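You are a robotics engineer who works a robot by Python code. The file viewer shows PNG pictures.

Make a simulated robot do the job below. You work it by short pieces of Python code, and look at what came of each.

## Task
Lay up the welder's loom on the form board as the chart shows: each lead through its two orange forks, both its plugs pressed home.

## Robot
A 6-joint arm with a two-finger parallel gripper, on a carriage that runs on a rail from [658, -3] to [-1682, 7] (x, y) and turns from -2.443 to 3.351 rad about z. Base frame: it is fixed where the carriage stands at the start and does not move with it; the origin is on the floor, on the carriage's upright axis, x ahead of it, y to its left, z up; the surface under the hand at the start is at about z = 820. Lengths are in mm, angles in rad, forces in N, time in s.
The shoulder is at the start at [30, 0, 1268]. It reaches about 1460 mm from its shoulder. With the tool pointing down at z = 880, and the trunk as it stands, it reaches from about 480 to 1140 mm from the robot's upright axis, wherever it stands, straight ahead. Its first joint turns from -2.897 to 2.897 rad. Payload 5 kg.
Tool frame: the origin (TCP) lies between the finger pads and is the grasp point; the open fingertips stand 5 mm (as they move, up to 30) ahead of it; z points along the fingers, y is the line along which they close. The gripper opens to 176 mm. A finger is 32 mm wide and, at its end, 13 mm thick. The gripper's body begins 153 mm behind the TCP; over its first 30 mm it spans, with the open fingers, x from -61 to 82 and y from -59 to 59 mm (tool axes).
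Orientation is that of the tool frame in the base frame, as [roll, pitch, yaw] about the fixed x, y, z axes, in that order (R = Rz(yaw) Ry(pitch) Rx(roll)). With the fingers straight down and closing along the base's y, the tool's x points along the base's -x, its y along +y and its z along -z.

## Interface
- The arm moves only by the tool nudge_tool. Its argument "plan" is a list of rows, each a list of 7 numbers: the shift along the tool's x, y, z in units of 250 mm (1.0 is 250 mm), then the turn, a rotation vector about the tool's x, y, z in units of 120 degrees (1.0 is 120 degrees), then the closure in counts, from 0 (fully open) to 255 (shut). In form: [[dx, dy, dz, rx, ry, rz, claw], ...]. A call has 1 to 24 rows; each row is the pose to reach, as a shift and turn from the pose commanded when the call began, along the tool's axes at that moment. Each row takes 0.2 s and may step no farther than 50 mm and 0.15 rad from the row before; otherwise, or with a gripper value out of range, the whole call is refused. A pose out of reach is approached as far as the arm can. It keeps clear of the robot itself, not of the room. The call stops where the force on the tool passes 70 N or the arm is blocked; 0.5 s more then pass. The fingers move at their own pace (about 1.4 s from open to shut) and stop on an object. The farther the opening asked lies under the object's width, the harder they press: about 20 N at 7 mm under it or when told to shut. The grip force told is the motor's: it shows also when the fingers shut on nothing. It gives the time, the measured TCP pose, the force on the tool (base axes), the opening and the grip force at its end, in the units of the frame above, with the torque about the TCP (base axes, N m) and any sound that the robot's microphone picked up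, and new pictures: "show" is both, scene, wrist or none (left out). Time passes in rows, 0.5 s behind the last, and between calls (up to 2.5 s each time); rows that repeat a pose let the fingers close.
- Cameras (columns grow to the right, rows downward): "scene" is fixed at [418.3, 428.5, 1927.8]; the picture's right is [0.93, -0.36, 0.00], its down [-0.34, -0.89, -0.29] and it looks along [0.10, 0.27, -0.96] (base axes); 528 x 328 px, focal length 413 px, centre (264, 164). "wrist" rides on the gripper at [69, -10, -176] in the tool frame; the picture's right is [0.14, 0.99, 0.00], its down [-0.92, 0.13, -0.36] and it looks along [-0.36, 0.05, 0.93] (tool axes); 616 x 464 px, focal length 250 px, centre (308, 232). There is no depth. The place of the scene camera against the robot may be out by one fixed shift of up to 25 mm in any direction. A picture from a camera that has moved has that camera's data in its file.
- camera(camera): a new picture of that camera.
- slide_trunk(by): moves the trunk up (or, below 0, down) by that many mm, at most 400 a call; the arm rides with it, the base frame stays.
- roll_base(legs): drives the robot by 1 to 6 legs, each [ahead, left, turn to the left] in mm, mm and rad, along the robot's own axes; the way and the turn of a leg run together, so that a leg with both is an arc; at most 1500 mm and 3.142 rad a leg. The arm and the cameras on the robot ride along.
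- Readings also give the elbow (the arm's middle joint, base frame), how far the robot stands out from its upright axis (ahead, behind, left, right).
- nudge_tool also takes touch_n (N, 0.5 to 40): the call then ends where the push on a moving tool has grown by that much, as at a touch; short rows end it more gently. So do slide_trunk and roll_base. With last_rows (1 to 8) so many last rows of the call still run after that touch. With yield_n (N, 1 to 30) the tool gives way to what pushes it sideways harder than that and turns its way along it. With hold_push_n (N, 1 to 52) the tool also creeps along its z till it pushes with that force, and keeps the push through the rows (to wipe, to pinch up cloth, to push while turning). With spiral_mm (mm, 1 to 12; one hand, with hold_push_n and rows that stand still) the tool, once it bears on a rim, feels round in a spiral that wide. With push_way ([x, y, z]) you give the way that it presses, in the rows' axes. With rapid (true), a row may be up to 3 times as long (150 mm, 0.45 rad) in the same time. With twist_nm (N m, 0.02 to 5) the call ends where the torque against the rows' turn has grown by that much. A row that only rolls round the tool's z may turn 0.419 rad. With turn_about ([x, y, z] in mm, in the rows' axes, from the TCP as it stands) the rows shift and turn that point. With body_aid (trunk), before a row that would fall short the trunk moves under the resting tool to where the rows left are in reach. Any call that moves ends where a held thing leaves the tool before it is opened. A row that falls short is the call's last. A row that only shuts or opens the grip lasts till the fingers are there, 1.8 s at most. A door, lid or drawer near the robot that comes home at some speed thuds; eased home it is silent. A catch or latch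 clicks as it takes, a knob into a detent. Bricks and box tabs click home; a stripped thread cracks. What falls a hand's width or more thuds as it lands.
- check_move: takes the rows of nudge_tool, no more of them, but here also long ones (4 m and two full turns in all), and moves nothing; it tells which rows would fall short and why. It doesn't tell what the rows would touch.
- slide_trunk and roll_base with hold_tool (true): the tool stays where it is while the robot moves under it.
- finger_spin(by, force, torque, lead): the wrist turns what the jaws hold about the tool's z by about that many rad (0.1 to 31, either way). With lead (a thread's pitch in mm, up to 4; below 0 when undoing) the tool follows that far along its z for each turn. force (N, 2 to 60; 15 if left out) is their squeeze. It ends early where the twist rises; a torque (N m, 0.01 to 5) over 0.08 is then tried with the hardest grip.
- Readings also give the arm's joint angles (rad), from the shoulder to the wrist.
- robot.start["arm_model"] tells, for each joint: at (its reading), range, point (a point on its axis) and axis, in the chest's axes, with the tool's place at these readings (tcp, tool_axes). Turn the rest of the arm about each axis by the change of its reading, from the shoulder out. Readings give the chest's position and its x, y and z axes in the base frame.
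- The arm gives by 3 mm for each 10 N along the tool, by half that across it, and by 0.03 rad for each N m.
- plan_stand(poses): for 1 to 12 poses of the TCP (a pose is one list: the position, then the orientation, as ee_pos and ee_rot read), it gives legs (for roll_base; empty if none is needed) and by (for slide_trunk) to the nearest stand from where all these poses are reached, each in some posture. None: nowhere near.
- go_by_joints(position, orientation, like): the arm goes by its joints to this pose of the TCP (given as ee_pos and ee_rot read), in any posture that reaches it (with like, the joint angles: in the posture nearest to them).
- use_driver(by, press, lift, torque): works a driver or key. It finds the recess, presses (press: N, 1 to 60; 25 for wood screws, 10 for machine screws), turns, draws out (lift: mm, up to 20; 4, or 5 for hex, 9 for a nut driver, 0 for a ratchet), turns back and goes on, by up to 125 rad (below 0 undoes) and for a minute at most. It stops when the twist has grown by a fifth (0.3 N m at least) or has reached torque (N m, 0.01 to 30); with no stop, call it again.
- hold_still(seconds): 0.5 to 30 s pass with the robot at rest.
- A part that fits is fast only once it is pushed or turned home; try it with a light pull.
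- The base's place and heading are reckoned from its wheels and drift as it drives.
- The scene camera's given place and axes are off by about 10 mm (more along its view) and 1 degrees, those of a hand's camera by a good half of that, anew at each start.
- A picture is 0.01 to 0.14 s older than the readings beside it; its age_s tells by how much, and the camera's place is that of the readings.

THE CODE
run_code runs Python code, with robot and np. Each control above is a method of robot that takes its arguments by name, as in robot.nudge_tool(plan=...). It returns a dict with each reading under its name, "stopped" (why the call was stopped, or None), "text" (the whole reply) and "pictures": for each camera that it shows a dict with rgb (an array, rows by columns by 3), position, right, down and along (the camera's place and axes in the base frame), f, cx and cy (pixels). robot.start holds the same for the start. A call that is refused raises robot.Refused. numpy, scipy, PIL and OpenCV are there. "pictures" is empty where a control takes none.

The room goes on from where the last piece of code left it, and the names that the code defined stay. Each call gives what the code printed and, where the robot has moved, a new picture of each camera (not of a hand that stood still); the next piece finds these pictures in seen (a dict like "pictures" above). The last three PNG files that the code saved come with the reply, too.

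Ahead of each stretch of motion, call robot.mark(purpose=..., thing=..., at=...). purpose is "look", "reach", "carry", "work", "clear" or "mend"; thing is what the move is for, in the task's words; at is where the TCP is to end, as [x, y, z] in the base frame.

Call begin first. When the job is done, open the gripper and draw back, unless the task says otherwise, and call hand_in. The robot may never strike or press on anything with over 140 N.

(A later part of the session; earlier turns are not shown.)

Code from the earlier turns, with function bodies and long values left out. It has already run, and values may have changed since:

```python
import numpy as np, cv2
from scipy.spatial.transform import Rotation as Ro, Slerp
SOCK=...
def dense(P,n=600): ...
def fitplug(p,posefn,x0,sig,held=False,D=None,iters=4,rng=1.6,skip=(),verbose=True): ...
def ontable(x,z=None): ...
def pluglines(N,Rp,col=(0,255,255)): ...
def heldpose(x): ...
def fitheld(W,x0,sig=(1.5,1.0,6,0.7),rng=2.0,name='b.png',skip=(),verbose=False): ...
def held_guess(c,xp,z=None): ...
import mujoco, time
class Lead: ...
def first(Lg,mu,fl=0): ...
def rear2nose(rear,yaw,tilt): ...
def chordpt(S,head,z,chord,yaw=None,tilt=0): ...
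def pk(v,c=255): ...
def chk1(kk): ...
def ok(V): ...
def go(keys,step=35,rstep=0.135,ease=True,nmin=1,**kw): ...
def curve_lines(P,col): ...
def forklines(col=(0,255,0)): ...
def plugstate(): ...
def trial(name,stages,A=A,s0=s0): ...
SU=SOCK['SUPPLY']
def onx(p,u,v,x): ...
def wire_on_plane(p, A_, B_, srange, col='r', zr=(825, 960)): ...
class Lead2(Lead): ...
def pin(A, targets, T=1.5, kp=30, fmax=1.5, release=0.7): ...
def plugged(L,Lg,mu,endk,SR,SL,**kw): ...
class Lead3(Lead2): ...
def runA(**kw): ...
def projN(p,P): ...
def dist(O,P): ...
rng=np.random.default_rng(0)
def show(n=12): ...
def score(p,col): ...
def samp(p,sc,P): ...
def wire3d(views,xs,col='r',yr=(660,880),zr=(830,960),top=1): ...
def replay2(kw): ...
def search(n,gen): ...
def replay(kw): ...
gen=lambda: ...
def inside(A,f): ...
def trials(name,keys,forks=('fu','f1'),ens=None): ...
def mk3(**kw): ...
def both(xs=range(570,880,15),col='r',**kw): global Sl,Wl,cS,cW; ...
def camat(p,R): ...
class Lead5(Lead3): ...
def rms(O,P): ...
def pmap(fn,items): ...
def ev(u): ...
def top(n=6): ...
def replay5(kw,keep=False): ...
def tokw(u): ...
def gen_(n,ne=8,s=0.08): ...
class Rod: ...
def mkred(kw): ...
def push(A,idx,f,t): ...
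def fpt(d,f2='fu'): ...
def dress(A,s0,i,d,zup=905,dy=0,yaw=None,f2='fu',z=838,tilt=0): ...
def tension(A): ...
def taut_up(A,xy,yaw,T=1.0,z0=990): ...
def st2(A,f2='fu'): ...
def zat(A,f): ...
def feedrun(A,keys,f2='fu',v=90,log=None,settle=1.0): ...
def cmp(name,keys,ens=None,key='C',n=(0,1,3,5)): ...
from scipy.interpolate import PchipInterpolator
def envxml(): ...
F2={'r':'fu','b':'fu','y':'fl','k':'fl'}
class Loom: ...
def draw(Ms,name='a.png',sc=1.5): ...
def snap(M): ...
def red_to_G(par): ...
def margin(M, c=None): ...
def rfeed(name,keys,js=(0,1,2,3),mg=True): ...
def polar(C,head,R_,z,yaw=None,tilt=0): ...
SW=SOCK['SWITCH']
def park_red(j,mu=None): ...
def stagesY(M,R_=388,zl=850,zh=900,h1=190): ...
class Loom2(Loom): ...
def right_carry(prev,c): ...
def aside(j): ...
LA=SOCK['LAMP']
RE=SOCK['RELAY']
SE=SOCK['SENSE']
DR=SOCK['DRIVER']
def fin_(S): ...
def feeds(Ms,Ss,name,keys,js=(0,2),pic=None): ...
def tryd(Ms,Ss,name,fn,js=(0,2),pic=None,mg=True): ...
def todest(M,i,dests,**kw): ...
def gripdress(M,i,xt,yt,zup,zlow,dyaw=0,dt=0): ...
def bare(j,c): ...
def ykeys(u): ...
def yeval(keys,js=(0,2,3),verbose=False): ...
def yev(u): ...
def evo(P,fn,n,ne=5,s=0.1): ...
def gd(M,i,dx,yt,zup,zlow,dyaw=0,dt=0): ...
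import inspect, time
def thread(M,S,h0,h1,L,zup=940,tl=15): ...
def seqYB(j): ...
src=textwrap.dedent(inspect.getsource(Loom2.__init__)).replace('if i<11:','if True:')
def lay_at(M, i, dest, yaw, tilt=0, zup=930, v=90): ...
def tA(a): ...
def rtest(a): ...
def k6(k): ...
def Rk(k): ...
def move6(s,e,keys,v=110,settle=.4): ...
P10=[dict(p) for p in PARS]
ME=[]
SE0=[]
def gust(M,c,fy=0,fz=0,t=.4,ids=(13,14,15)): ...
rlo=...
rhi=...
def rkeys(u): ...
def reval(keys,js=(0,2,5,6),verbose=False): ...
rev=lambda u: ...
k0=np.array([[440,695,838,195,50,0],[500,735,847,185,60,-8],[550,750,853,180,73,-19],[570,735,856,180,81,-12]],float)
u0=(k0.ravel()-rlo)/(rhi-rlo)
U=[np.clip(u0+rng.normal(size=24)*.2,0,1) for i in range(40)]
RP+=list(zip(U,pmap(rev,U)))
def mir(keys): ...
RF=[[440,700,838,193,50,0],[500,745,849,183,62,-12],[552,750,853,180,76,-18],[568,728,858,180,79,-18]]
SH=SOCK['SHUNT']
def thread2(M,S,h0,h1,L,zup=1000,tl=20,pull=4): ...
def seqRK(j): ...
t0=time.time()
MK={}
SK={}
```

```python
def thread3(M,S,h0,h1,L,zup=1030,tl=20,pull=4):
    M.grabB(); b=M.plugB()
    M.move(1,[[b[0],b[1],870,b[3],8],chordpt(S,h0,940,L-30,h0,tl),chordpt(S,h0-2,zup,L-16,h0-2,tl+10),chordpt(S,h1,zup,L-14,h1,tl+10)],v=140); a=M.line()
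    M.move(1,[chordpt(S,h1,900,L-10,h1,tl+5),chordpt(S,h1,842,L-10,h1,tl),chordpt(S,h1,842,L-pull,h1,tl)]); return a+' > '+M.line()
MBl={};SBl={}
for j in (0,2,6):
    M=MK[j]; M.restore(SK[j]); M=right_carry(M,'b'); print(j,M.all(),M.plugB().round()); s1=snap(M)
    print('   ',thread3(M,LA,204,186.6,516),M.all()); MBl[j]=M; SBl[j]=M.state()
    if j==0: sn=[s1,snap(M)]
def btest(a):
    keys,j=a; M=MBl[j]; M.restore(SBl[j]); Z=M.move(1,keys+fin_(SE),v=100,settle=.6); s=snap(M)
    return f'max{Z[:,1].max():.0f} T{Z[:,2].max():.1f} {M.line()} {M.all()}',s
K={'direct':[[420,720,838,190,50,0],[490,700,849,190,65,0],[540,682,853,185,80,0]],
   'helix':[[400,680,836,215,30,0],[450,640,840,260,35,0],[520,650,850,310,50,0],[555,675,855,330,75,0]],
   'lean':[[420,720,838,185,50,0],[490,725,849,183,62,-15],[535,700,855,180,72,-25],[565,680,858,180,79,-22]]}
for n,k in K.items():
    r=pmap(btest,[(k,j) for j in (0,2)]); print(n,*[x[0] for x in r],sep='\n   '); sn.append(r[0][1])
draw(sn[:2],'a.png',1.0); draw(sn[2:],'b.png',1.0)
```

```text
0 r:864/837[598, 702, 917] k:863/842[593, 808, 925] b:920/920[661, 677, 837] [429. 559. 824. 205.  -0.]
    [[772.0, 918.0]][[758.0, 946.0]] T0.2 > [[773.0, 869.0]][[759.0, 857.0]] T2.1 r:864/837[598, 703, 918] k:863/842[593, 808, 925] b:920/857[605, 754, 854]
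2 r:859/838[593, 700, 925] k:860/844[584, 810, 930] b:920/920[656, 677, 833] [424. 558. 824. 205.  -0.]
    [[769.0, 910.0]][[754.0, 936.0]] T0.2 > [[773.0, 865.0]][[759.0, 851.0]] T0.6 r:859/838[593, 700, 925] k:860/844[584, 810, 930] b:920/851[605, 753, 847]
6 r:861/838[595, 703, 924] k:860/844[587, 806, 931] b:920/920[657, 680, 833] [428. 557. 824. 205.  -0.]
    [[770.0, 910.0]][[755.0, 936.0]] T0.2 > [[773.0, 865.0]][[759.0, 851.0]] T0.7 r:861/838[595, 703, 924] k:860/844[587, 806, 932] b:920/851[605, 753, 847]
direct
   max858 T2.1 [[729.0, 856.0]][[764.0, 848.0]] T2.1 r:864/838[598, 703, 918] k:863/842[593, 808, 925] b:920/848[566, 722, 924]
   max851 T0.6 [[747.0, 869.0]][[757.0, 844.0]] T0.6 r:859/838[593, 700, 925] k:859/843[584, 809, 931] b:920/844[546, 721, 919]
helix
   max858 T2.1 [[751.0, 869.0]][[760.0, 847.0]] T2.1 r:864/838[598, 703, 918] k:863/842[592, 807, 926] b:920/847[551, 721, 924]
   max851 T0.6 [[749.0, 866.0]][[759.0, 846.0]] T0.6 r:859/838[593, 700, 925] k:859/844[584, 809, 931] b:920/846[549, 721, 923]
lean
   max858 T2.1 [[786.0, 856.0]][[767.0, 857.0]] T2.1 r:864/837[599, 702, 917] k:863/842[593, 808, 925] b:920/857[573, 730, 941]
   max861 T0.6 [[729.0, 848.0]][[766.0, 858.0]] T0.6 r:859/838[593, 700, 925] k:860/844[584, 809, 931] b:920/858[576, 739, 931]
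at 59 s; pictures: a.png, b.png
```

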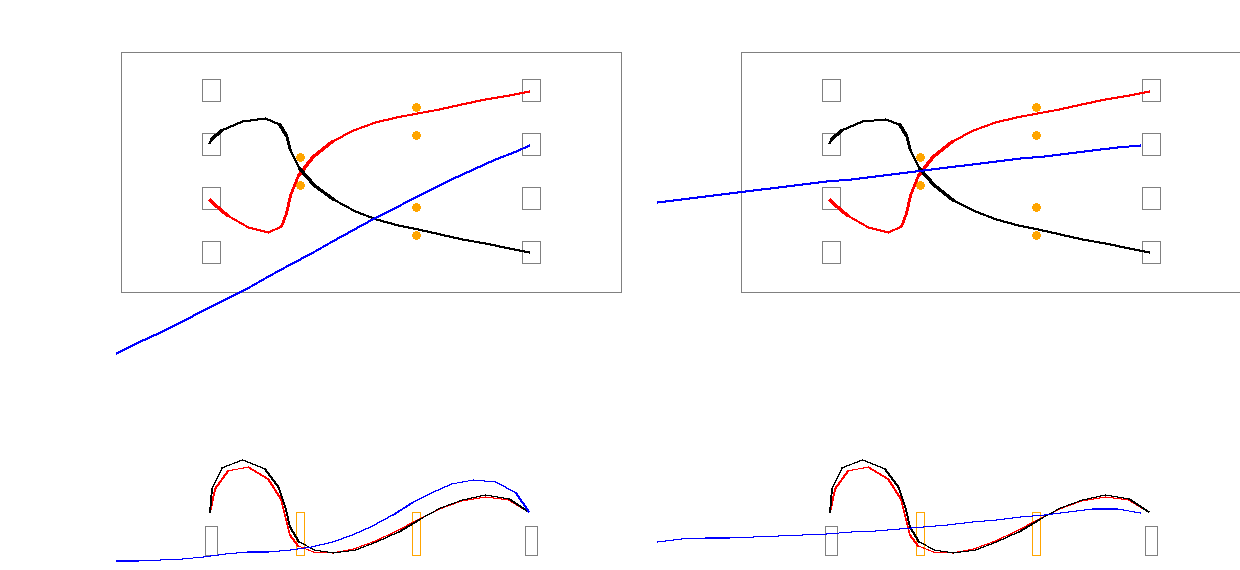

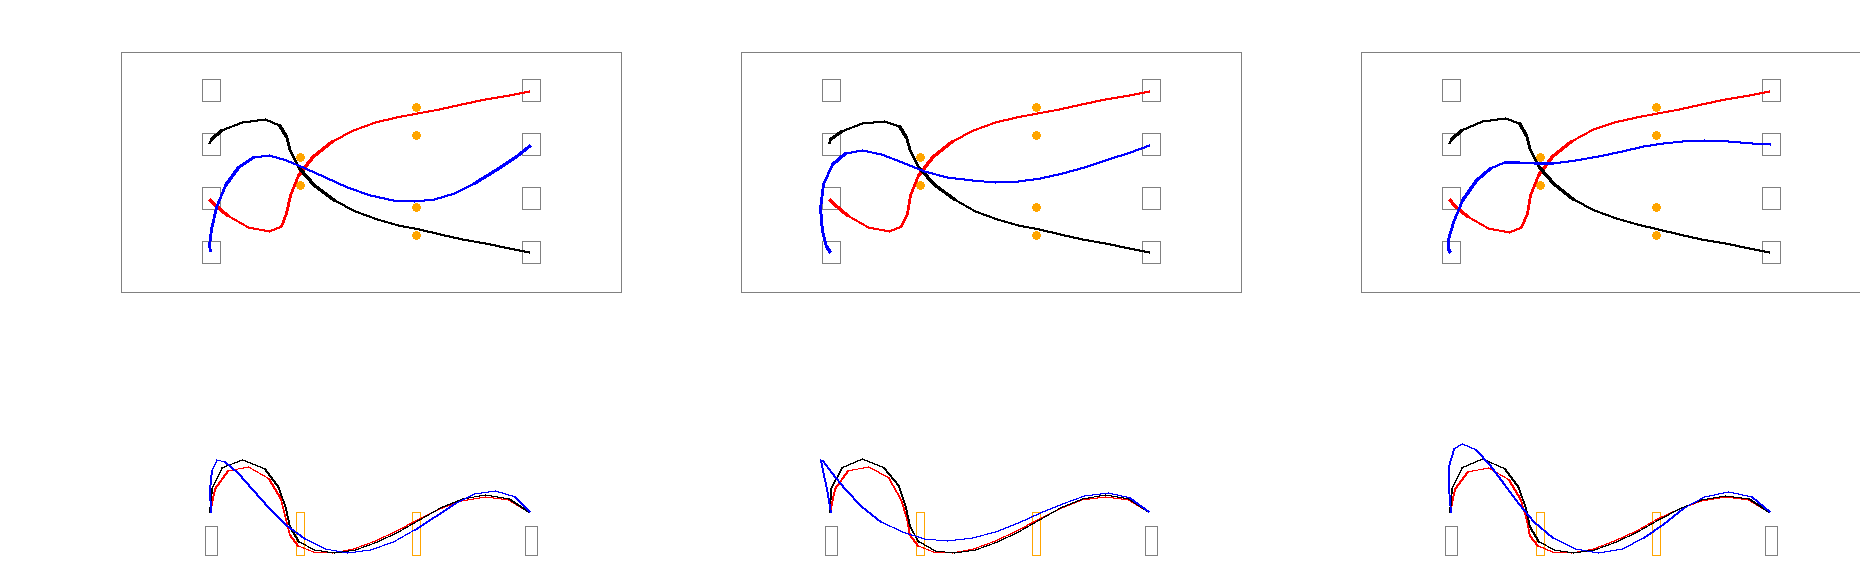

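```python
BS={}
for n in K:
    for j in (0,2,6):
        M=MBl[j]; M.restore(SBl[j]); M.move(1,K[n]+fin_(SE),v=100,settle=.6); BS[n,j]=M.state()
def gtest(a):
    n,j,i,dx,yt,zup,zl=a; M=MBl[j]; M.restore(BS[n,j]); p=M.gpos(i); h=gd(M,i,dx,yt,zup,zl); s=snap(M)
    return f'{a} {p.round()} held{h:.0f} maxf1 {M.Z[:,1].max():.0f} T{M.Z[:,2].max():.1f} {M.all()}',s
t0=time.time(); A=[(n,j,2,8,802,898,840) for n in K for j in (0,2,6)]
r=pmap(gtest,A); print(*[x[0] for x in r],sep='\n'); draw([r[0][1],r[3][1],r[6][1]],'a.png',1.); print(time.time()-t0)
```

```text
('direct', 0, 2, 8, 802, 898, 840) [835. 753. 892.] held920 maxf1 850 T0.6 r:864/837[598, 703, 918] k:863/842[593, 808, 925] b:920/850[563, 722, 925]
('direct', 2, 2, 8, 802, 898, 840) [826. 764. 887.] held920 maxf1 849 T1.0 r:859/838[593, 700, 925] k:860/843[584, 810, 930] b:920/849[557, 737, 927]
('direct', 6, 2, 8, 802, 898, 840) [827. 769. 886.] held920 maxf1 852 T1.4 r:861/838[595, 703, 925] k:860/845[587, 805, 932] b:920/852[563, 731, 941]
('helix', 0, 2, 8, 802, 898, 840) [827. 766. 890.] held920 maxf1 851 T0.5 r:864/838[598, 703, 918] k:863/842[593, 808, 925] b:920/850[562, 738, 934]
('helix', 2, 2, 8, 802, 898, 840) [825. 765. 885.] held920 maxf1 850 T1.4 r:859/838[593, 700, 925] k:859/843[584, 810, 930] b:920/849[559, 738, 933]
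('helix', 6, 2, 8, 802, 898, 840) [823. 780. 882.] held835 maxf1 853 T2.9 r:860/839[595, 704, 925] k:860/845[587, 805, 932] b:836/854[570, 724, 945]
('lean', 0, 2, 8, 802, 898, 840) [826. 789. 890.] held920 maxf1 857 T0.6 r:864/837[598, 702, 917] k:863/842[593, 808, 925] b:920/854[565, 735, 937]
('lean', 2, 2, 8, 802, 898, 840) [835. 750. 885.] held920 maxf1 859 T0.7 r:859/838[593, 700, 925] k:860/844[584, 809, 931] b:920/858[571, 739, 931]
('lean', 6, 2, 8, 802, 898, 840) [823. 784. 883.] held920 maxf1 920 T2.9 r:861/838[595, 703, 925] k:860/845[585, 808, 931] b:920/920[571, 732, 944]
13.941445350646973
at 59 s; pictures: a.png
```

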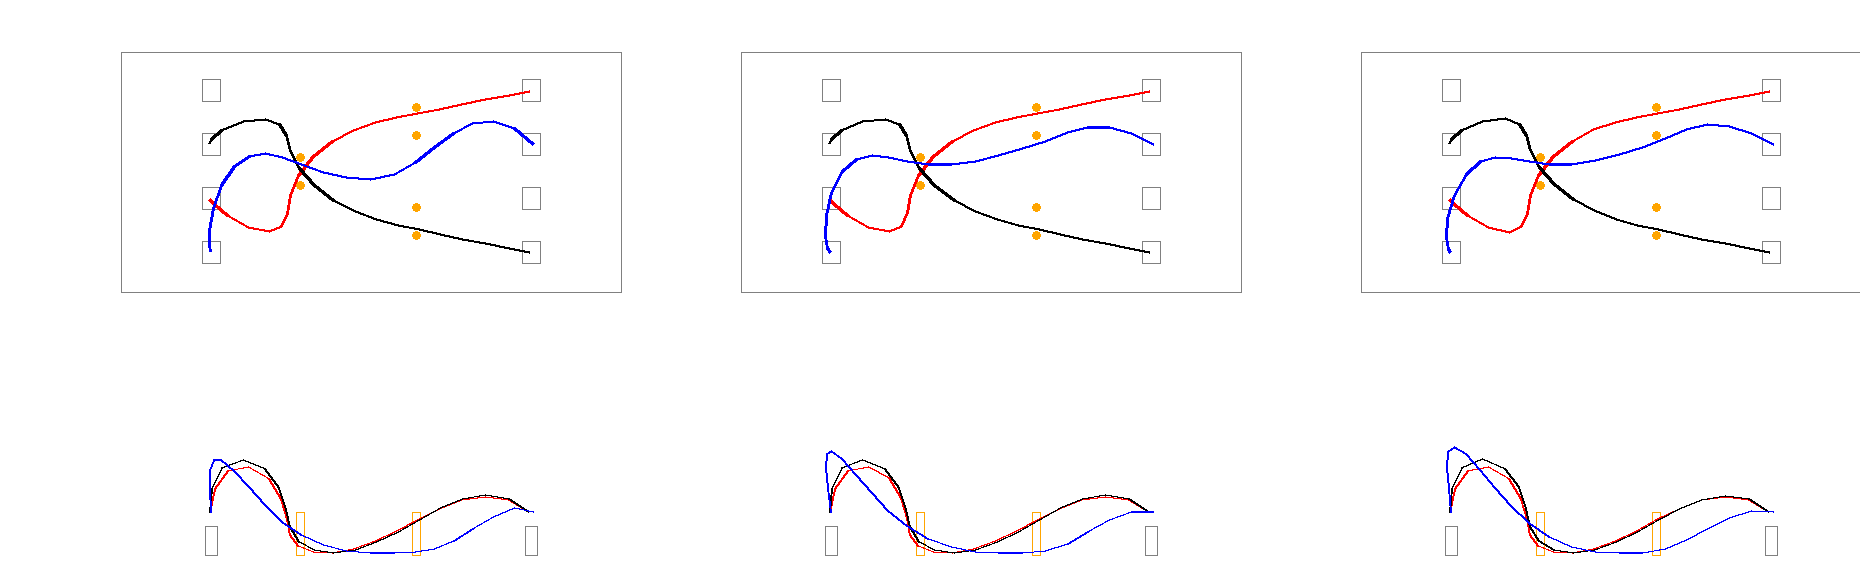

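```python
def gabs(M,i,up,low,h_up,h_low=None,dt=0,v=70):
    S=M.d.site(f'{M.c}g{i}'); p=S.xpos*1e3; t=-S.xmat.reshape(3,3)[:,0]; y0=np.degrees(np.arctan2(t[1],t[0]))%360; h_low=h_up if h_low is None else h_low
    return todest(M,i,[[p[0]+(up[0]-p[0])*.5,p[1]+(up[1]-p[1])*.15,up[2],(h_up-y0)*.3,0],[*up,h_up-y0,0],[*low,h_low-y0,dt]],v=v)
def gtest(a):
    n,j,i,up,low,h1,h2,dt=a; M=MBl[j]; M.restore(BS[n,j]); p=M.gpos(i); h=gabs(M,i,up,low,h1,h2,dt); s=snap(M); al=M.all(); mz=M.Z.max(0)
    return f'{a[:3]} {p.round()} held{h:.0f} maxf1 {mz[1]:.0f} T{mz[2]:.1f} {al}  {margin(M) if max(M.z("fu"),M.z("f1"))<873 else ""}',s
t0=time.time(); A=[(n,j,3,[803,807,897],[808,806,845],175,175,0) for n in ('direct','helix') for j in (0,2,6)]
r=pmap(gtest,A); print(*[x[0] for x in r],sep='\n'); draw([r[0][1],r[3][1],r[5][1]],'a.png',1.); print(time.time()-t0)
```

```text
('direct', 0, 3) [815. 742. 885.] held920 maxf1 859 T0.4 r:864/837[598, 703, 917] k:863/842[593, 808, 925] b:920/854[567, 733, 939]  
('direct', 2, 3) [803. 756. 882.] held835 maxf1 849 T0.3 r:859/838[593, 700, 925] k:859/843[584, 810, 930] b:847/849[560, 732, 932]  [0.06, 0.2]
('direct', 6, 3) [805. 761. 878.] held835 maxf1 855 T0.3 r:861/838[595, 703, 925] k:860/845[587, 805, 932] b:849/857[577, 720, 946]  [0.1, 0.06]
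('helix', 0, 3) [804. 760. 885.] held835 maxf1 852 T0.3 r:864/838[598, 703, 918] k:863/842[593, 808, 925] b:851/851[567, 731, 940]  [0.06, 0.2]
('helix', 2, 3) [803. 758. 880.] held835 maxf1 851 T0.3 r:859/838[593, 700, 925] k:859/844[584, 810, 930] b:845/851[563, 731, 940]  [0.06, 0.2]
('helix', 6, 3) [801. 777. 873.] held835 maxf1 859 T0.3 r:860/839[595, 704, 925] k:860/845[587, 805, 932] b:847/860[578, 718, 947]  [0.1, 0.06]
26.14371156692505
at 59 s; pictures: a.png
```

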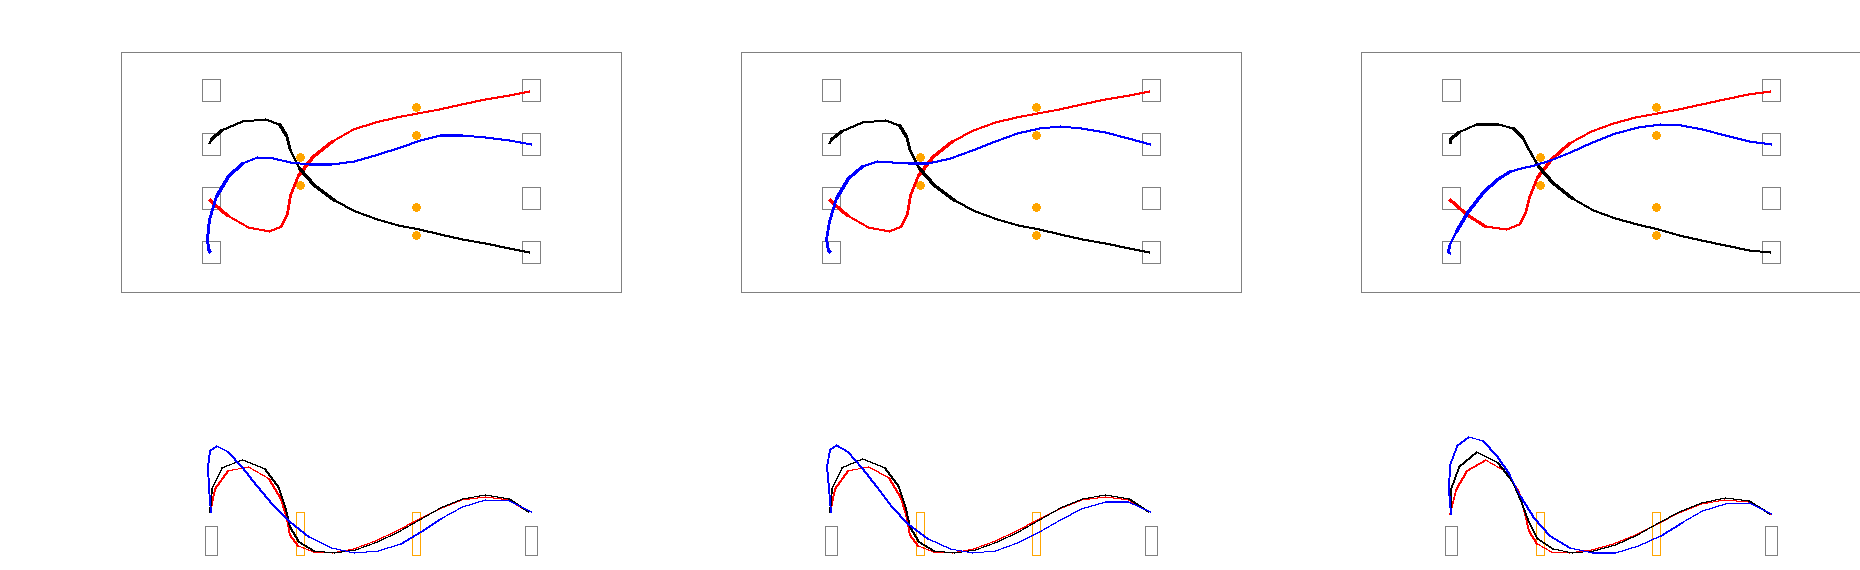

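```python
BG={}
MYl={};SYl={}; t0=time.time(); sn=[]
for j in (0,2,6):
    M=MBl[j]; M.restore(BS['helix',j]); gabs(M,3,[803,807,897],[808,806,845],175); BG[j]=M.state()
    M=right_carry(M,'y'); print(j,M.all(),M.plugB().round()); 
    print('   ',thread3(M,SW,199,173.4,516,zup=1045),M.all()); MYl[j]=M; SYl[j]=M.state(); sn.append(snap(M))
draw(sn,'a.png',1.)
def ytest(a):
    keys,j=a; M=MYl[j]; M.restore(SYl[j]); Z=M.move(1,keys+fin_(RE),v=100,settle=.6); a=M.line()+M.all(); z=Z[:,1].max()
    gabs(M,3,[803,710,897],[808,711,845],185)
    return f'max{z:.0f} {a}\n        -> {M.all()}',snap(M)
YH=[[400,837,836,170,30,-20],[450,877,845,180,45,-45],[520,867,855,180,70,-45],[555,842,855,180,95,-15]]
r=pmap(ytest,[(k,j) for k in (mir(K['direct']),YH) for j in (0,2,6)]); print(*[x[0] for x in r],sep='\n'); draw([r[0][1],r[3][1],r[5][1]],'b.png',1.); print(time.time()-t0)
```

```text
0 r:864/838[598, 703, 918] k:863/842[593, 808, 925] b:851/851[566, 732, 939] y:920/920[708, 594, 829] [449. 575. 824. 180.  -0.]
    [[746.0, 929.0]][[760.0, 961.0]] T0.2 > [[748.0, 871.0]][[766.0, 863.0]] T4.8 r:864/837[598, 703, 918] k:863/842[593, 809, 924] b:853/850[559, 735, 934] y:920/863[606, 772, 860]
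2 r:859/838[593, 700, 925] k:860/844[584, 810, 930] b:845/850[563, 731, 939] y:920/920[708, 590, 828] [449. 575. 824. 180.  -0.]
    [[745.0, 927.0]][[759.0, 960.0]] T0.2 > [[748.0, 870.0]][[766.0, 862.0]] T2.2 r:859/838[593, 700, 925] k:860/843[585, 811, 930] b:846/848[558, 733, 936] y:920/862[606, 772, 858]
6 r:860/839[595, 704, 925] k:860/845[586, 805, 932] b:847/861[578, 718, 947] y:920/920[708, 593, 830] [449. 575. 824. 180.  -0.]
    [[743.0, 927.0]][[758.0, 959.0]] T0.2 > [[747.0, 870.0]][[766.0, 861.0]] T2.5 r:860/839[595, 704, 925] k:860/845[586, 804, 932] b:851/852[575, 721, 945] y:920/861[606, 771, 857]
max863 [[730.0, 855.0]][[750.0, 861.0]] T2.8r:864/838[598, 703, 918] k:863/842[593, 808, 925] b:853/850[568, 732, 938] y:920/861[575, 790, 943]
        -> r:864/838[598, 703, 918] k:863/842[593, 808, 925] b:853/850[568, 732, 938] y:849/861[576, 795, 946]
max862 [[772.0, 856.0]][[751.0, 850.0]] T0.9r:859/838[593, 700, 925] k:859/843[584, 810, 930] b:847/849[557, 735, 935] y:920/850[565, 776, 932]
        -> r:859/838[593, 700, 925] k:859/843[584, 810, 930] b:847/849[562, 732, 939] y:847/850[565, 786, 940]
max861 [[773.0, 857.0]][[766.0, 852.0]] T0.8r:860/839[595, 704, 925] k:860/845[586, 804, 933] b:849/859[579, 718, 947] y:920/852[567, 778, 933]
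        -> r:860/839[595, 701, 923] k:858/848[588, 803, 932] b:856/920[602, 655, 922] y:846/920[569, 781, 939]
max864 [[774.0, 870.0]][[765.0, 850.0]] T2.8r:864/838[598, 703, 918] k:863/842[593, 808, 925] b:854/850[573, 728, 941] y:920/850[551, 798, 926]
        -> r:864/838[598, 703, 918] k:863/842[593, 808, 925] b:846/872[577, 716, 948] y:857/920[592, 768, 947]
max862 [[774.0, 866.0]][[766.0, 848.0]] T0.9r:859/838[593, 700, 924] k:859/843[584, 810, 930] b:848/850[567, 726, 943] y:920/848[548, 798, 924]
        -> r:859/838[593, 700, 924] k:859/843[584, 810, 930] b:845/860[571, 720, 950] y:843/870[573, 801, 949]
max861 [[758.0, 860.0]][[751.0, 849.0]] T0.8r:860/838[595, 704, 925] k:860/845[586, 804, 933] b:853/920[600, 661, 926] y:920/849[564, 776, 930]
        -> r:860/838[595, 704, 925] k:860/846[586, 804, 933] b:856/920[602, 660, 924] y:846/856[569, 791, 943]
88.37835144996643
at 59 s; pictures: a.png, b.png
```

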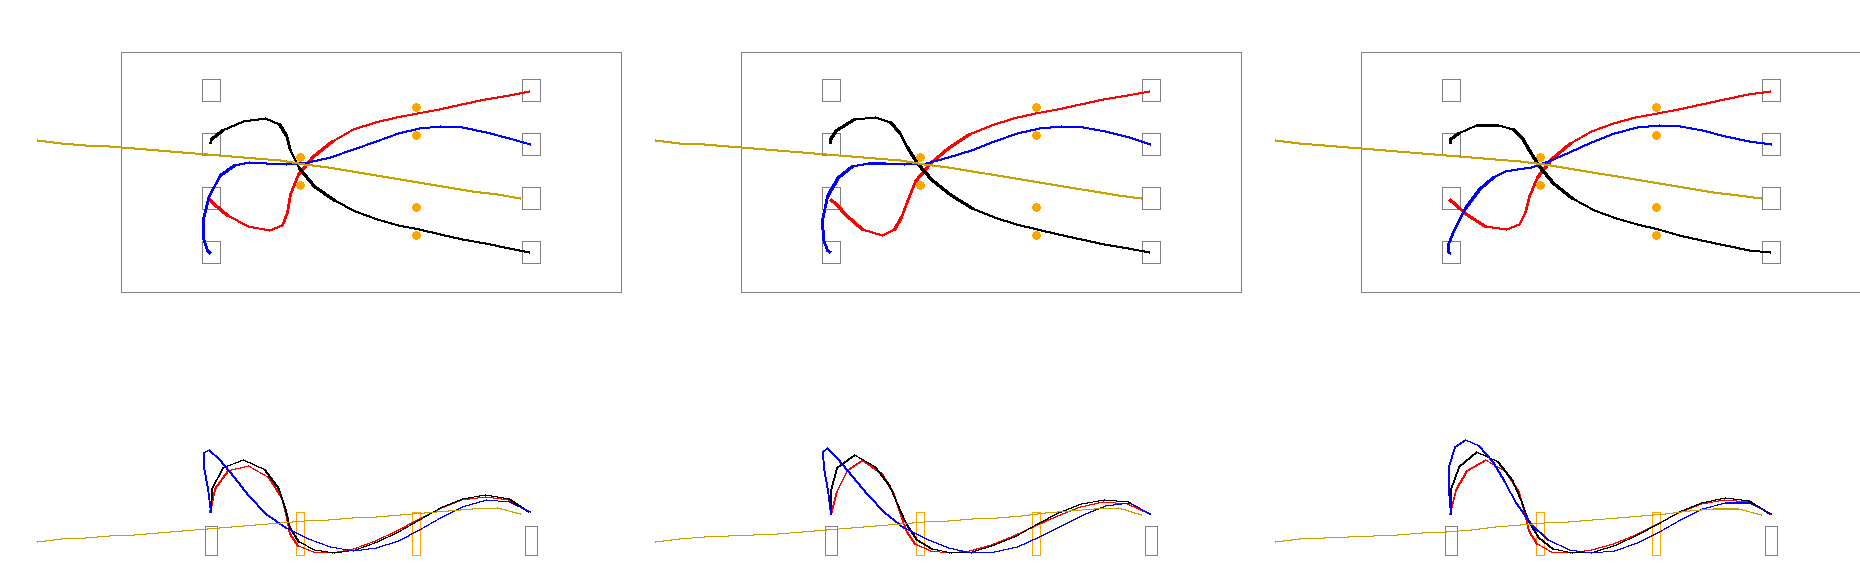

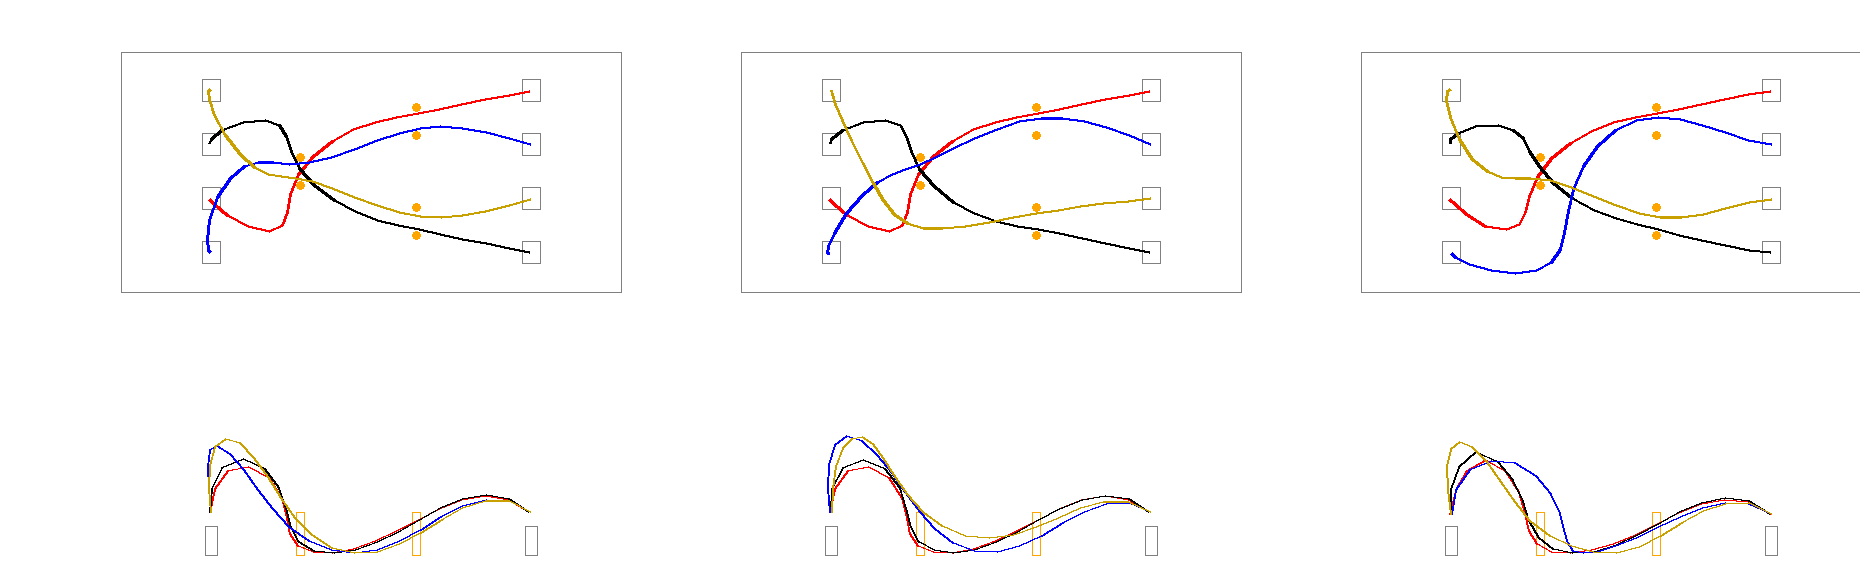

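```python
MR_={};SRf={};MBr={};SBr={}
for j in (0,2,6,5):
    M=ME[j]; M.restore(SE0[j]); M.move(1,RF+fin_(SU),v=100,settle=.5); SRf[j]=M.state()
    M=right_carry(M,'b'); print(j,thread3(M,LA,204,186.6,516),M.all()); MBr[j]=M; SBr[j]=M.state()
blo=np.array([[390,660,832,165,15,-40],[450,640,840,165,30,-50],[520,640,850,165,30,-55],[540,630,853,165,40,-55],[545,640,853,170,55,-45]],float).ravel()
bhi=np.array([[450,780,855,230,65,30],[520,800,880,230,85,30],[620,800,900,230,95,30],[640,760,910,230,100,30],[620,700,890,220,100,30]],float).ravel()
def bkeys(u): return (blo+np.clip(u,0,1)*(bhi-blo)).reshape(5,6).round().tolist()
def beval(keys,js=(0,6),verbose=False,Ms=None,Ss=None):
    Ms=Ms or MBr; Ss=Ss or SBr; cs=[]
    for j in js:
        M=Ms[j]; M.restore(Ss[j]); Z=M.move(1,keys+fin_(SE),v=120,settle=.3); z1=Z[:,1].max(); a=M.all()
        if z1>880: cs+= [120]*(len(js)-len(cs)); break
        gabs(M,3,[803,807,897],[810,806,847],175,v=100); z1=max(z1,M.Z[:,1].max()); b=M.all()
        gust(M,'b',fy=.012,fz=.012,t=.3); pk_=M.peak(); zf=M.z('f1')
        c=max(z1-857,0)+1.5*max(zf-840,0)+0.2*max(pk_[2]-910,0)+3*max(Z[3:,2].max()-2.5,0)
        if 'r' in M.cols: c+=max(M.z('f1','r')-842,0)
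        cs.append(min(c,110))
        if verbose: print('   ',j,z1.round(),a,'|',b,'|',M.all(),round(cs[-1]))
    return float(np.mean(cs)*.5+.5*max(cs))
bev=lambda u:beval(bkeys(u))
seeds=[[[420,730,838,185,50,0],[500,760,849,183,62,-12],[570,765,860,180,76,-18],[600,690,900,180,79,-25],[575,670,865,180,80,-20]],
 [[420,730,838,185,50,0],[500,765,849,183,62,-12],[590,770,865,180,70,-10],[545,700,880,180,70,-35],[580,670,860,180,80,-25]],
 [[415,700,845,185,45,0],[475,712,865,180,55,-25],[540,749,885,180,75,-28],[585,690,890,180,80,-25],[580,675,865,180,80,-20]],
 [[400,680,836,215,30,0],[460,650,845,210,55,15],[540,660,855,200,75,15],[600,670,860,190,80,0],[590,672,858,180,85,0]]]
t0=time.time()
for k in seeds: print(beval(k,verbose=True))
print(time.time()-t0)
```

```text
0 [[772.0, 918.0]][[758.0, 946.0]] T0.2 > [[773.0, 869.0]][[759.0, 857.0]] T2.1 r:864/837[598, 702, 917] b:920/857[605, 754, 854]
2 [[769.0, 910.0]][[754.0, 936.0]] T0.2 > [[773.0, 865.0]][[759.0, 851.0]] T0.6 r:859/838[592, 700, 925] b:920/851[605, 753, 847]
6 [[770.0, 910.0]][[755.0, 936.0]] T0.2 > [[773.0, 865.0]][[759.0, 851.0]] T0.7 r:861/838[595, 702, 924] b:920/851[605, 753, 847]
5 [[773.0, 929.0]][[761.0, 958.0]] T0.2 > [[773.0, 871.0]][[759.0, 858.0]] T2.6 r:869/838[596, 707, 921] b:920/858[605, 754, 855]
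    0 883.0 r:867/839[556, 703, 875] b:865/866[609, 705, 938] | r:850/836[556, 703, 876] b:850/883[615, 698, 936] | r:851/836[556, 704, 877] b:851/882[614, 699, 936] 94
    6 854.0 r:863/840[558, 706, 877] b:866/845[584, 678, 938] | r:852/835[558, 706, 877] b:854/855[586, 682, 938] | r:852/835[558, 706, 877] b:854/856[585, 682, 938] 30
77.9203427483078
    0 858.0 r:865/835[577, 694, 898] b:869/839[597, 668, 928] | r:856/835[577, 695, 899] b:861/857[601, 702, 940] | r:856/835[577, 695, 899] b:861/857[598, 705, 940] 32
    6 851.0 r:861/835[576, 692, 896] b:864/843[587, 666, 934] | r:859/835[576, 692, 896] b:852/851[578, 680, 939] | r:860/835[576, 692, 896] b:848/870[597, 693, 943] 52
46.61572128594872
    0 883.0 r:863/835[558, 728, 872] b:863/874[607, 710, 941] | r:852/835[556, 704, 873] b:854/887[608, 705, 944] | r:852/835[556, 705, 873] b:854/887[607, 706, 944] 103
    6 886.0 r:863/835[558, 729, 871] b:920/859[579, 713, 948] | r:857/835[558, 730, 871] b:843/920[576, 724, 944] | r:858/835[558, 730, 871] b:843/920[576, 724, 945] 110
108.29790038851941
    0 858.0 r:864/837[598, 703, 918] b:920/839[548, 725, 920] | r:864/837[598, 702, 918] b:860/842[555, 718, 927] | r:864/838[598, 702, 918] b:859/842[556, 718, 927] 7
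    6 851.0 r:861/838[595, 703, 924] b:920/840[555, 741, 929] | r:861/838[595, 703, 924] b:854/848[571, 730, 939] | r:861/838[595, 703, 924] b:854/848[571, 730, 939] 17
14.528116494717535
57.971341133117676
at 59 s; pictures: none, as the robot has not moved
```

```python
def step2(s,n=None):
    mujoco.mj_step(s.m,s.d,int(round(.005/s.m.opt.timestep))); e=s.d.qpos[s.bi]-s.qp; m=np.sqrt((e*e).sum(1)); s.qp+=s.g*e*(np.maximum(m-s.lim,0)/(m+1e-12))[:,None]; s.m.qpos_spring[s.bi]=s.qp*(1-s.par['eta'])
Loom.step=step2
print('step' in Loom2.__dict__)
for dt in (.0025,):
    for j in (0,6): MBr[j].m.opt.timestep=dt; MBr[j].m.opt.iterations=20; MBr[j].m.opt.tolerance=1e-6
    t0=time.time(); print(beval(seeds[3],verbose=True),time.time()-t0)
M=MBr[0]; M.restore(SBr[0]); sn=[]
k=seeds[3]
M.move(1,k[:3],settle=0); sn.append(snap(M)); M.move(1,k[3:4],settle=0); sn.append(snap(M)); M.move(1,k[4:]+fin_(SE)); gabs(M,3,[803,807,897],[810,806,847],175,v=100); sn.append(snap(M)); draw(sn,'a.png',1.)
```

```text
False
    0 858.0 r:864/837[597, 702, 918] b:920/838[547, 726, 919] | r:864/837[597, 702, 917] b:860/841[554, 719, 926] | r:864/837[597, 702, 918] b:860/842[555, 719, 927] 7
    6 851.0 r:861/838[594, 702, 924] b:920/840[554, 742, 928] | r:861/838[594, 702, 924] b:854/847[570, 730, 938] | r:861/838[594, 702, 924] b:854/847[570, 730, 938] 17
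14.260484476640972 3.6029293537139893
at 59 s; pictures: a.png
```

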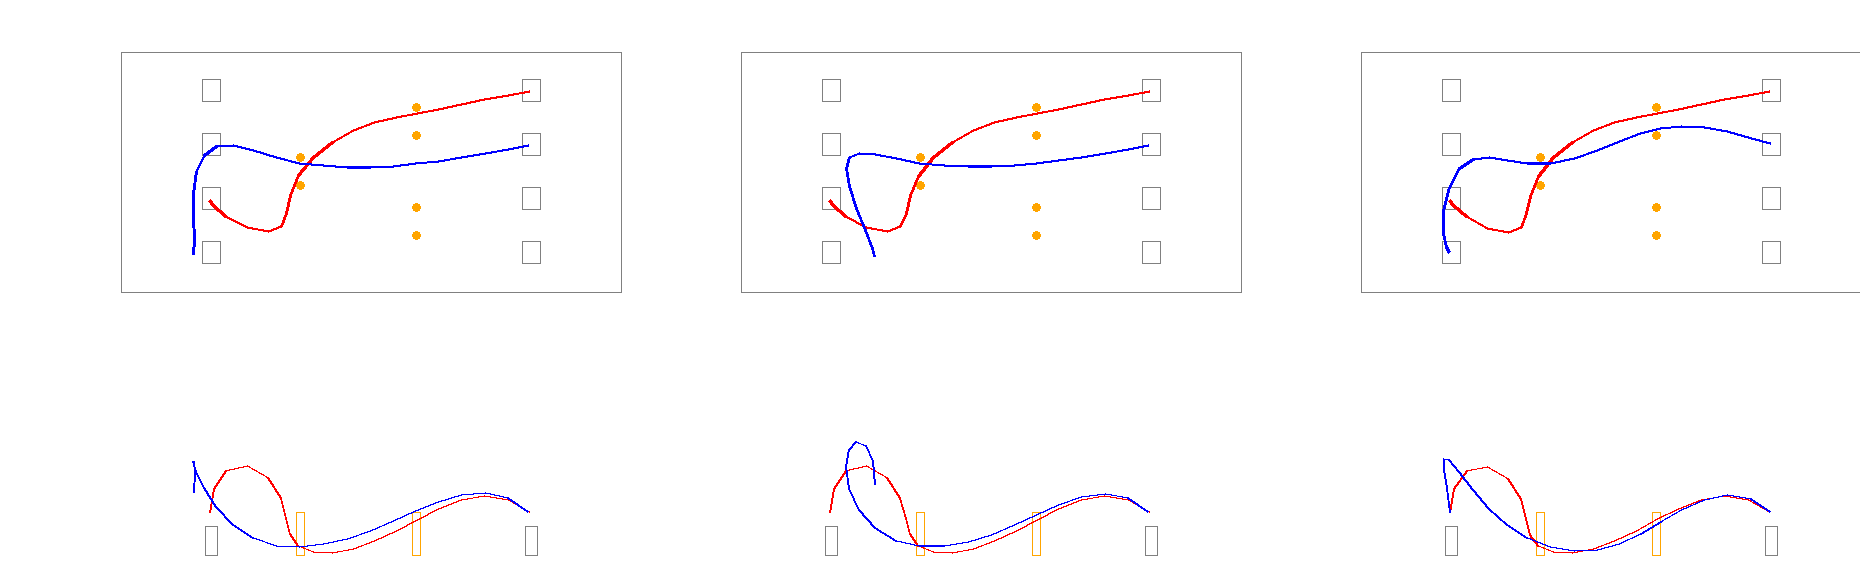

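```python
def Rrel(A): return Ro.from_euler('y',-(90-A),degrees=True).as_matrix()@np.diag([1.,-1,-1])
def handxml():
    R=Rrel(26.4); N_=np.array([-2.4,0,44.5]); q=Ro.from_matrix(R).as_quat()[[3,0,1,2]]; s=''
    for e in(-1,1):
        for c,h in(([0,e*15.5,-4],[16,7,34]),([0,e*30,-95],[16,18,57])):
            p=R@(np.array(c)-N_)/1e3; s+=f'<geom type="box" pos="{p[0]} {p[1]} {p[2]}" quat="{q[0]} {q[1]} {q[2]} {q[3]}" size="{h[0]/1e3} {h[1]/1e3} {h[2]/1e3}" contype="2" conaffinity="1"/>'
    return f'<body name="hand" mocap="true" pos="0 0 3">{s}</body>'
src2=src.replace('<body name="mG"','{handxml()}<body name="mG"').replace('timestep="0.001"','timestep="0.0025" iterations="20" tolerance="1e-6"')
ns={}; exec(src2,globals(),ns); Loom2.__init__=ns['__init__']
def move6(s,e,keys,v=110,settle=.4,off=False):
    K=np.array([k6(s.cur[s.c,e])]+[k6(k) for k in keys]); T=np.r_[0,np.cumsum([max(np.linalg.norm((b-a)[:3])/v,np.linalg.norm((b-a)[3:])/50,.05) for a,b in zip(K[:-1],K[1:])])]
    X=PchipInterpolator(T,K)(np.linspace(0,T[-1],max(2,int(T[-1]*200)))); Q=Ro.from_euler('ZXY',X[:,[3,5,4]],degrees=True).as_quat()[:,[3,0,1,2]]; i=s.ix(e); Z=[]; hh=s.m.nmocap==2*len(s.cols)+2 and e==1; s.X=X
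    for j,(x,q) in enumerate(zip(X,Q)):
        s.d.mocap_pos[i]=x[:3]/1e3; s.d.mocap_quat[i]=q
        if hh: s.d.mocap_pos[-2]=x[:3]/1e3; s.d.mocap_quat[-2]=q
        s.step()
        if j%20==0: Z.append((s.z(F2[s.c]),s.z('f1'),s.T()))
    if hh and K[-1][2]==831 and K[-1][4]==90: s.d.mocap_pos[-2]=[0,0,3]
    s.cur[s.c,e]=K[-1]; s.wait(settle); Z.append((s.z(F2[s.c]),s.z('f1'),s.T())); s.Z=np.array(Z); return s.Z
Loom.move=move6
def clear(X):
    # lowest clearance of plug and fingertips over mat, board, sockets, forks and clamp along a path
    w=99
    for x in X[::10]:
        R=Rk(x); Rt=R@Rrel(26.4); P=[x[:3]+R@np.array([0,a,b]) for a in(-8,8) for b in(-6,6)]+[x[:3]+Rt@(np.array([a,b,30])-[-2.4,0,44.5]) for a in(-16,16) for b in(-21,21)]
        for p in P:
            h=819.5 if p[0]<465 or p[1]<632 else 830
            if abs(p[0]-561.4)<16 and p[1]>660: h=841
            if abs(p[0]-460)<30 and abs(p[1]-815)<16: h=845
            if abs(p[0]-651)<12 and abs(p[1]-758)<26: h=874
            w=min(w,p[2]-h)
    return w
t0=time.time()
for j in range(10):
    M=Loom2(['r'],P10[j],(ME[j].restore(SE0[j]),ME[j])[1]); M.wait(.2); ME[j]=M; SE0[j]=M.state()
    M.move(1,RF+fin_(SU),v=100,settle=.5); SRf[j]=M.state(); a=M.all()
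    M=right_carry(M,'b'); print(j,a,thread3(M,LA,204,186.6,516),M.all()); MBr[j]=M; SBr[j]=M.state()
print(time.time()-t0); print(beval(seeds[3],range(10),verbose=True),time.time()-t0)
```

```text
0 r:865/837[598, 699, 915] [[768.0, 917.0]][[753.0, 939.0]] T0.2 > [[773.0, 867.0]][[760.0, 852.0]] T2.3 r:864/838[597, 701, 917] b:920/852[606, 754, 848]
1 r:865/837[597, 698, 915] [[767.0, 914.0]][[752.0, 935.0]] T0.2 > [[773.0, 866.0]][[760.0, 850.0]] T2.0 r:864/838[596, 699, 916] b:920/850[606, 754, 846]
2 r:860/838[592, 698, 924] [[768.0, 908.0]][[752.0, 928.0]] T0.2 > [[773.0, 866.0]][[759.0, 849.0]] T1.0 r:859/839[591, 699, 925] b:920/849[605, 754, 845]
3 r:869/837[594, 699, 917] [[766.0, 918.0]][[751.0, 942.0]] T0.2 > [[773.0, 870.0]][[759.0, 853.0]] T1.8 r:869/838[592, 701, 922] b:920/853[605, 754, 849]
4 r:863/837[597, 699, 915] [[769.0, 916.0]][[755.0, 937.0]] T0.2 > [[773.0, 866.0]][[759.0, 850.0]] T2.1 r:863/837[596, 701, 917] b:920/850[606, 754, 846]
5 r:872/838[596, 704, 919] [[769.0, 932.0]][[755.0, 957.0]] T0.2 > [[773.0, 872.0]][[760.0, 857.0]] T2.8 r:872/838[596, 706, 920] b:920/857[605, 754, 853]
6 r:861/838[595, 700, 922] [[767.0, 907.0]][[751.0, 928.0]] T0.2 > [[773.0, 865.0]][[759.0, 848.0]] T1.1 r:861/838[594, 701, 924] b:920/848[606, 754, 845]
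7 r:875/837[596, 700, 914] [[767.0, 916.0]][[752.0, 936.0]] T0.2 > [[773.0, 869.0]][[759.0, 851.0]] T1.8 r:875/837[596, 701, 915] b:920/851[605, 754, 847]
8 r:920/838[597, 703, 923] [[766.0, 924.0]][[751.0, 950.0]] T0.2 > [[773.0, 870.0]][[759.0, 854.0]] T2.0 r:920/839[596, 704, 925] b:920/854[606, 754, 850]
9 r:866/837[599, 700, 915] [[768.0, 920.0]][[753.0, 942.0]] T0.2 > [[773.0, 867.0]][[760.0, 851.0]] T2.0 r:865/838[598, 701, 917] b:920/851[606, 754, 847]
27.449084281921387
    0 852.0 r:864/838[597, 702, 918] b:920/839[547, 726, 919] | r:864/838[597, 701, 918] b:859/842[554, 719, 926] | r:864/838[597, 701, 918] b:859/842[555, 718, 927] 6
    1 850.0 r:864/838[596, 700, 917] b:920/838[546, 727, 917] | r:864/837[596, 699, 917] b:864/841[552, 722, 923] | r:864/838[596, 699, 917] b:863/841[552, 721, 924] 4
    2 849.0 r:859/839[591, 700, 926] b:920/837[544, 727, 915] | r:859/839[591, 699, 925] b:850/841[551, 719, 924] | r:859/839[591, 699, 925] b:850/841[551, 718, 925] 5
    3 853.0 r:868/838[591, 701, 923] b:920/839[546, 722, 920] | r:868/838[591, 701, 923] b:854/842[551, 710, 930] | r:868/838[591, 701, 923] b:854/842[557, 733, 930] 6
    4 850.0 r:863/837[596, 701, 917] b:920/840[548, 725, 919] | r:863/838[596, 702, 917] b:860/841[553, 720, 924] | r:863/838[596, 702, 918] b:860/841[554, 720, 925] 5
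    5 857.0 r:872/838[595, 707, 921] b:920/840[550, 726, 920] | r:872/838[595, 707, 921] b:857/843[564, 737, 932] | r:872/838[595, 707, 921] b:857/843[565, 737, 932] 10
    6 848.0 r:861/838[594, 702, 924] b:920/840[555, 742, 928] | r:861/838[594, 702, 924] b:854/847[570, 730, 938] | r:861/838[594, 702, 924] b:854/847[570, 730, 938] 17
    7 851.0 r:875/837[595, 702, 916] b:920/839[547, 729, 913] | r:875/837[596, 701, 915] b:867/841[549, 721, 921] | r:875/837[596, 701, 915] b:867/841[549, 721, 921] 4
    8 854.0 r:920/839[596, 705, 925] b:920/841[551, 721, 925] | r:920/839[596, 705, 925] b:849/851[571, 727, 940] | r:920/839[596, 705, 925] b:849/851[571, 727, 940] 23
    9 851.0 r:865/838[597, 702, 917] b:920/840[549, 725, 921] | r:865/838[597, 702, 917] b:856/842[555, 717, 928] | r:865/838[597, 702, 917] b:856/842[556, 717, 928] 7
15.672452267232345 49.12618398666382
at 59 s; pictures: none, as the robot has not moved
```

```python
blo=np.array([[370,620,832,175,10,-20],[430,590,836,175,20,-20],[510,590,850,175,30,-20],[560,600,853,165,40,-30],[560,640,853,170,55,-30]],float).ravel()
bhi=np.array([[440,730,855,240,55,30],[510,700,870,240,75,40],[580,690,880,240,95,45],[660,690,890,240,105,40],[630,690,880,220,105,30]],float).ravel()
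def beval(keys,js=(0,6,8),verbose=False,Ms=None,Ss=None):
    Ms=Ms or MBr; Ss=Ss or SBr; cs=[]
    for j in js:
        M=Ms[j]; M.restore(Ss[j]); r0=M.peak('r'); Z=M.move(1,keys+fin_(SE),v=120,settle=.3); z1=Z[:,1].max(); a=M.all(); cl=clear(M.X[:-45])
        if z1>880: cs+= [120]*(len(js)-len(cs)); break
        gabs(M,3,[803,807,897],[810,806,847],175,v=100); z1=max(z1,M.Z[:,1].max()); b=M.all()
        gust(M,'b',fy=-.008,fz=.015,t=.3); pk_=M.peak(); zf=M.z('f1'); P=M.pts('b'); dD=np.linalg.norm(P[P[:,2]<935][:,:2]-[555,786],axis=1).min()
        c=max(z1-857,0)+1.5*max(zf-840,0)+0.15*max(pk_[2]-910,0)+3*max(Z[3:,2].max()-2.5,0)+max(M.z('f1','r')-840,0)+0.3*np.linalg.norm(np.array(M.peak('r'))-r0)+2*max(4-cl,0)+0.3*max(30-dD,0)
        cs.append(min(c,110))
        if verbose: print('   ',j,z1.round(),a,'|',M.all(),round(cl),round(dD),round(cs[-1]))
    return float(np.mean(cs)*.5+.5*max(cs))
u0=(np.array(seeds[3],float).ravel()-blo)/(bhi-blo); t0=time.time()
U=[u0]+[np.clip(u0+rng.normal(size=30)*.17,0,1) for i in range(39)]; BP=list(zip(U,pmap(bev,U))); print(round(BP[0][1])); BP.sort(key=lambda x:x[1]); print([round(c) for u,c in BP],time.time()-t0)
for g in range(2):
    evo(BP,bev,20,ne=6,s=.1); print([round(c,1) for u,c in BP[:6]],round(time.time()-t0))
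```

```text
99
[28, 80, 87, 89, 89, 90, 92, 94, 98, 98, 98, 98, 98, 98, 99, 99, 99, 99, 99, 99, 99, 99, 99, 99, 99, 99, 99, 99, 99, 99, 99, 99, 99, 99, 99, 99, 100, 100, 100, 101] 167.26789236068726
[14.0, 14.3, 17.4, 21.3, 28.3, 80.5] 293
[10.4, 10.9, 11.6, 11.6, 11.8, 12.2] 458
at 59 s; pictures: none, as the robot has not moved
```

```python
t0=time.time()
for g in range(4):
    evo(BP,bev,20,ne=6,s=.08); print([round(c,1) for u,c in BP[:6]],round(time.time()-t0))
for u,c in BP[:3]: print(bkeys(u))
beval(bkeys(BP[0][0]),verbose=True)
```

```text
[8.0, 10.1, 10.4, 10.6, 10.6, 10.9] 163
[8.0, 8.7, 9.3, 10.1, 10.1, 10.4] 321
[6.7, 8.0, 8.3, 8.6, 8.7, 8.7] 561
[6.7, 6.7, 7.5, 7.7, 8.0, 8.0] 828
[[412.0, 676.0, 842.0, 232.0, 33.0, -3.0], [434.0, 611.0, 851.0, 180.0, 31.0, 35.0], [527.0, 672.0, 853.0, 195.0, 33.0, 36.0], [654.0, 664.0, 861.0, 219.0, 55.0, -13.0], [613.0, 666.0, 877.0, 188.0, 96.0, 16.0]]
[[421.0, 682.0, 840.0, 233.0, 36.0, -6.0], [441.0, 627.0, 854.0, 175.0, 31.0, 40.0], [522.0, 674.0, 854.0, 194.0, 31.0, 33.0], [659.0, 658.0, 861.0, 225.0, 57.0, -10.0], [608.0, 667.0, 878.0, 190.0, 92.0, 18.0]]
[[409.0, 689.0, 851.0, 211.0, 24.0, -4.0], [440.0, 637.0, 857.0, 204.0, 33.0, 38.0], [510.0, 676.0, 859.0, 175.0, 33.0, 20.0], [649.0, 652.0, 858.0, 210.0, 49.0, -9.0], [621.0, 664.0, 874.0, 186.0, 90.0, 17.0]]
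    0 852.0 r:864/838[599, 703, 920] b:920/838[538, 710, 899] | r:864/838[599, 703, 920] b:920/838[540, 712, 898] 4 17 5
    6 848.0 r:861/840[597, 705, 926] b:920/838[544, 712, 900] | r:861/840[597, 705, 926] b:920/838[547, 713, 899] 4 16 6
    8 854.0 r:920/839[602, 706, 924] b:920/839[540, 709, 901] | r:920/840[600, 708, 926] b:920/840[542, 711, 900] 4 16 7
at 59 s; pictures: none, as the robot has not moved
```

```python
BF=bkeys(BP[0][0]); sn=[]
M=MBr[0]; M.restore(SBr[0]); M.move(1,BF[:3],v=120,settle=0); sn.append(snap(M)); M.move(1,BF[3:4],v=120,settle=0); sn.append(snap(M)); M.move(1,BF[4:]+fin_(SE),v=120); sn.append(snap(M)); draw(sn,'a.png',1.)
print([M.gpos(i).round() for i in range(6)])
```

```text
[array([868., 784., 880.]), array([847., 782., 890.]), array([823., 780., 892.]), array([799., 779., 889.]), array([776., 777., 882.]), array([753., 775., 873.])]
at 59 s; pictures: a.png
```

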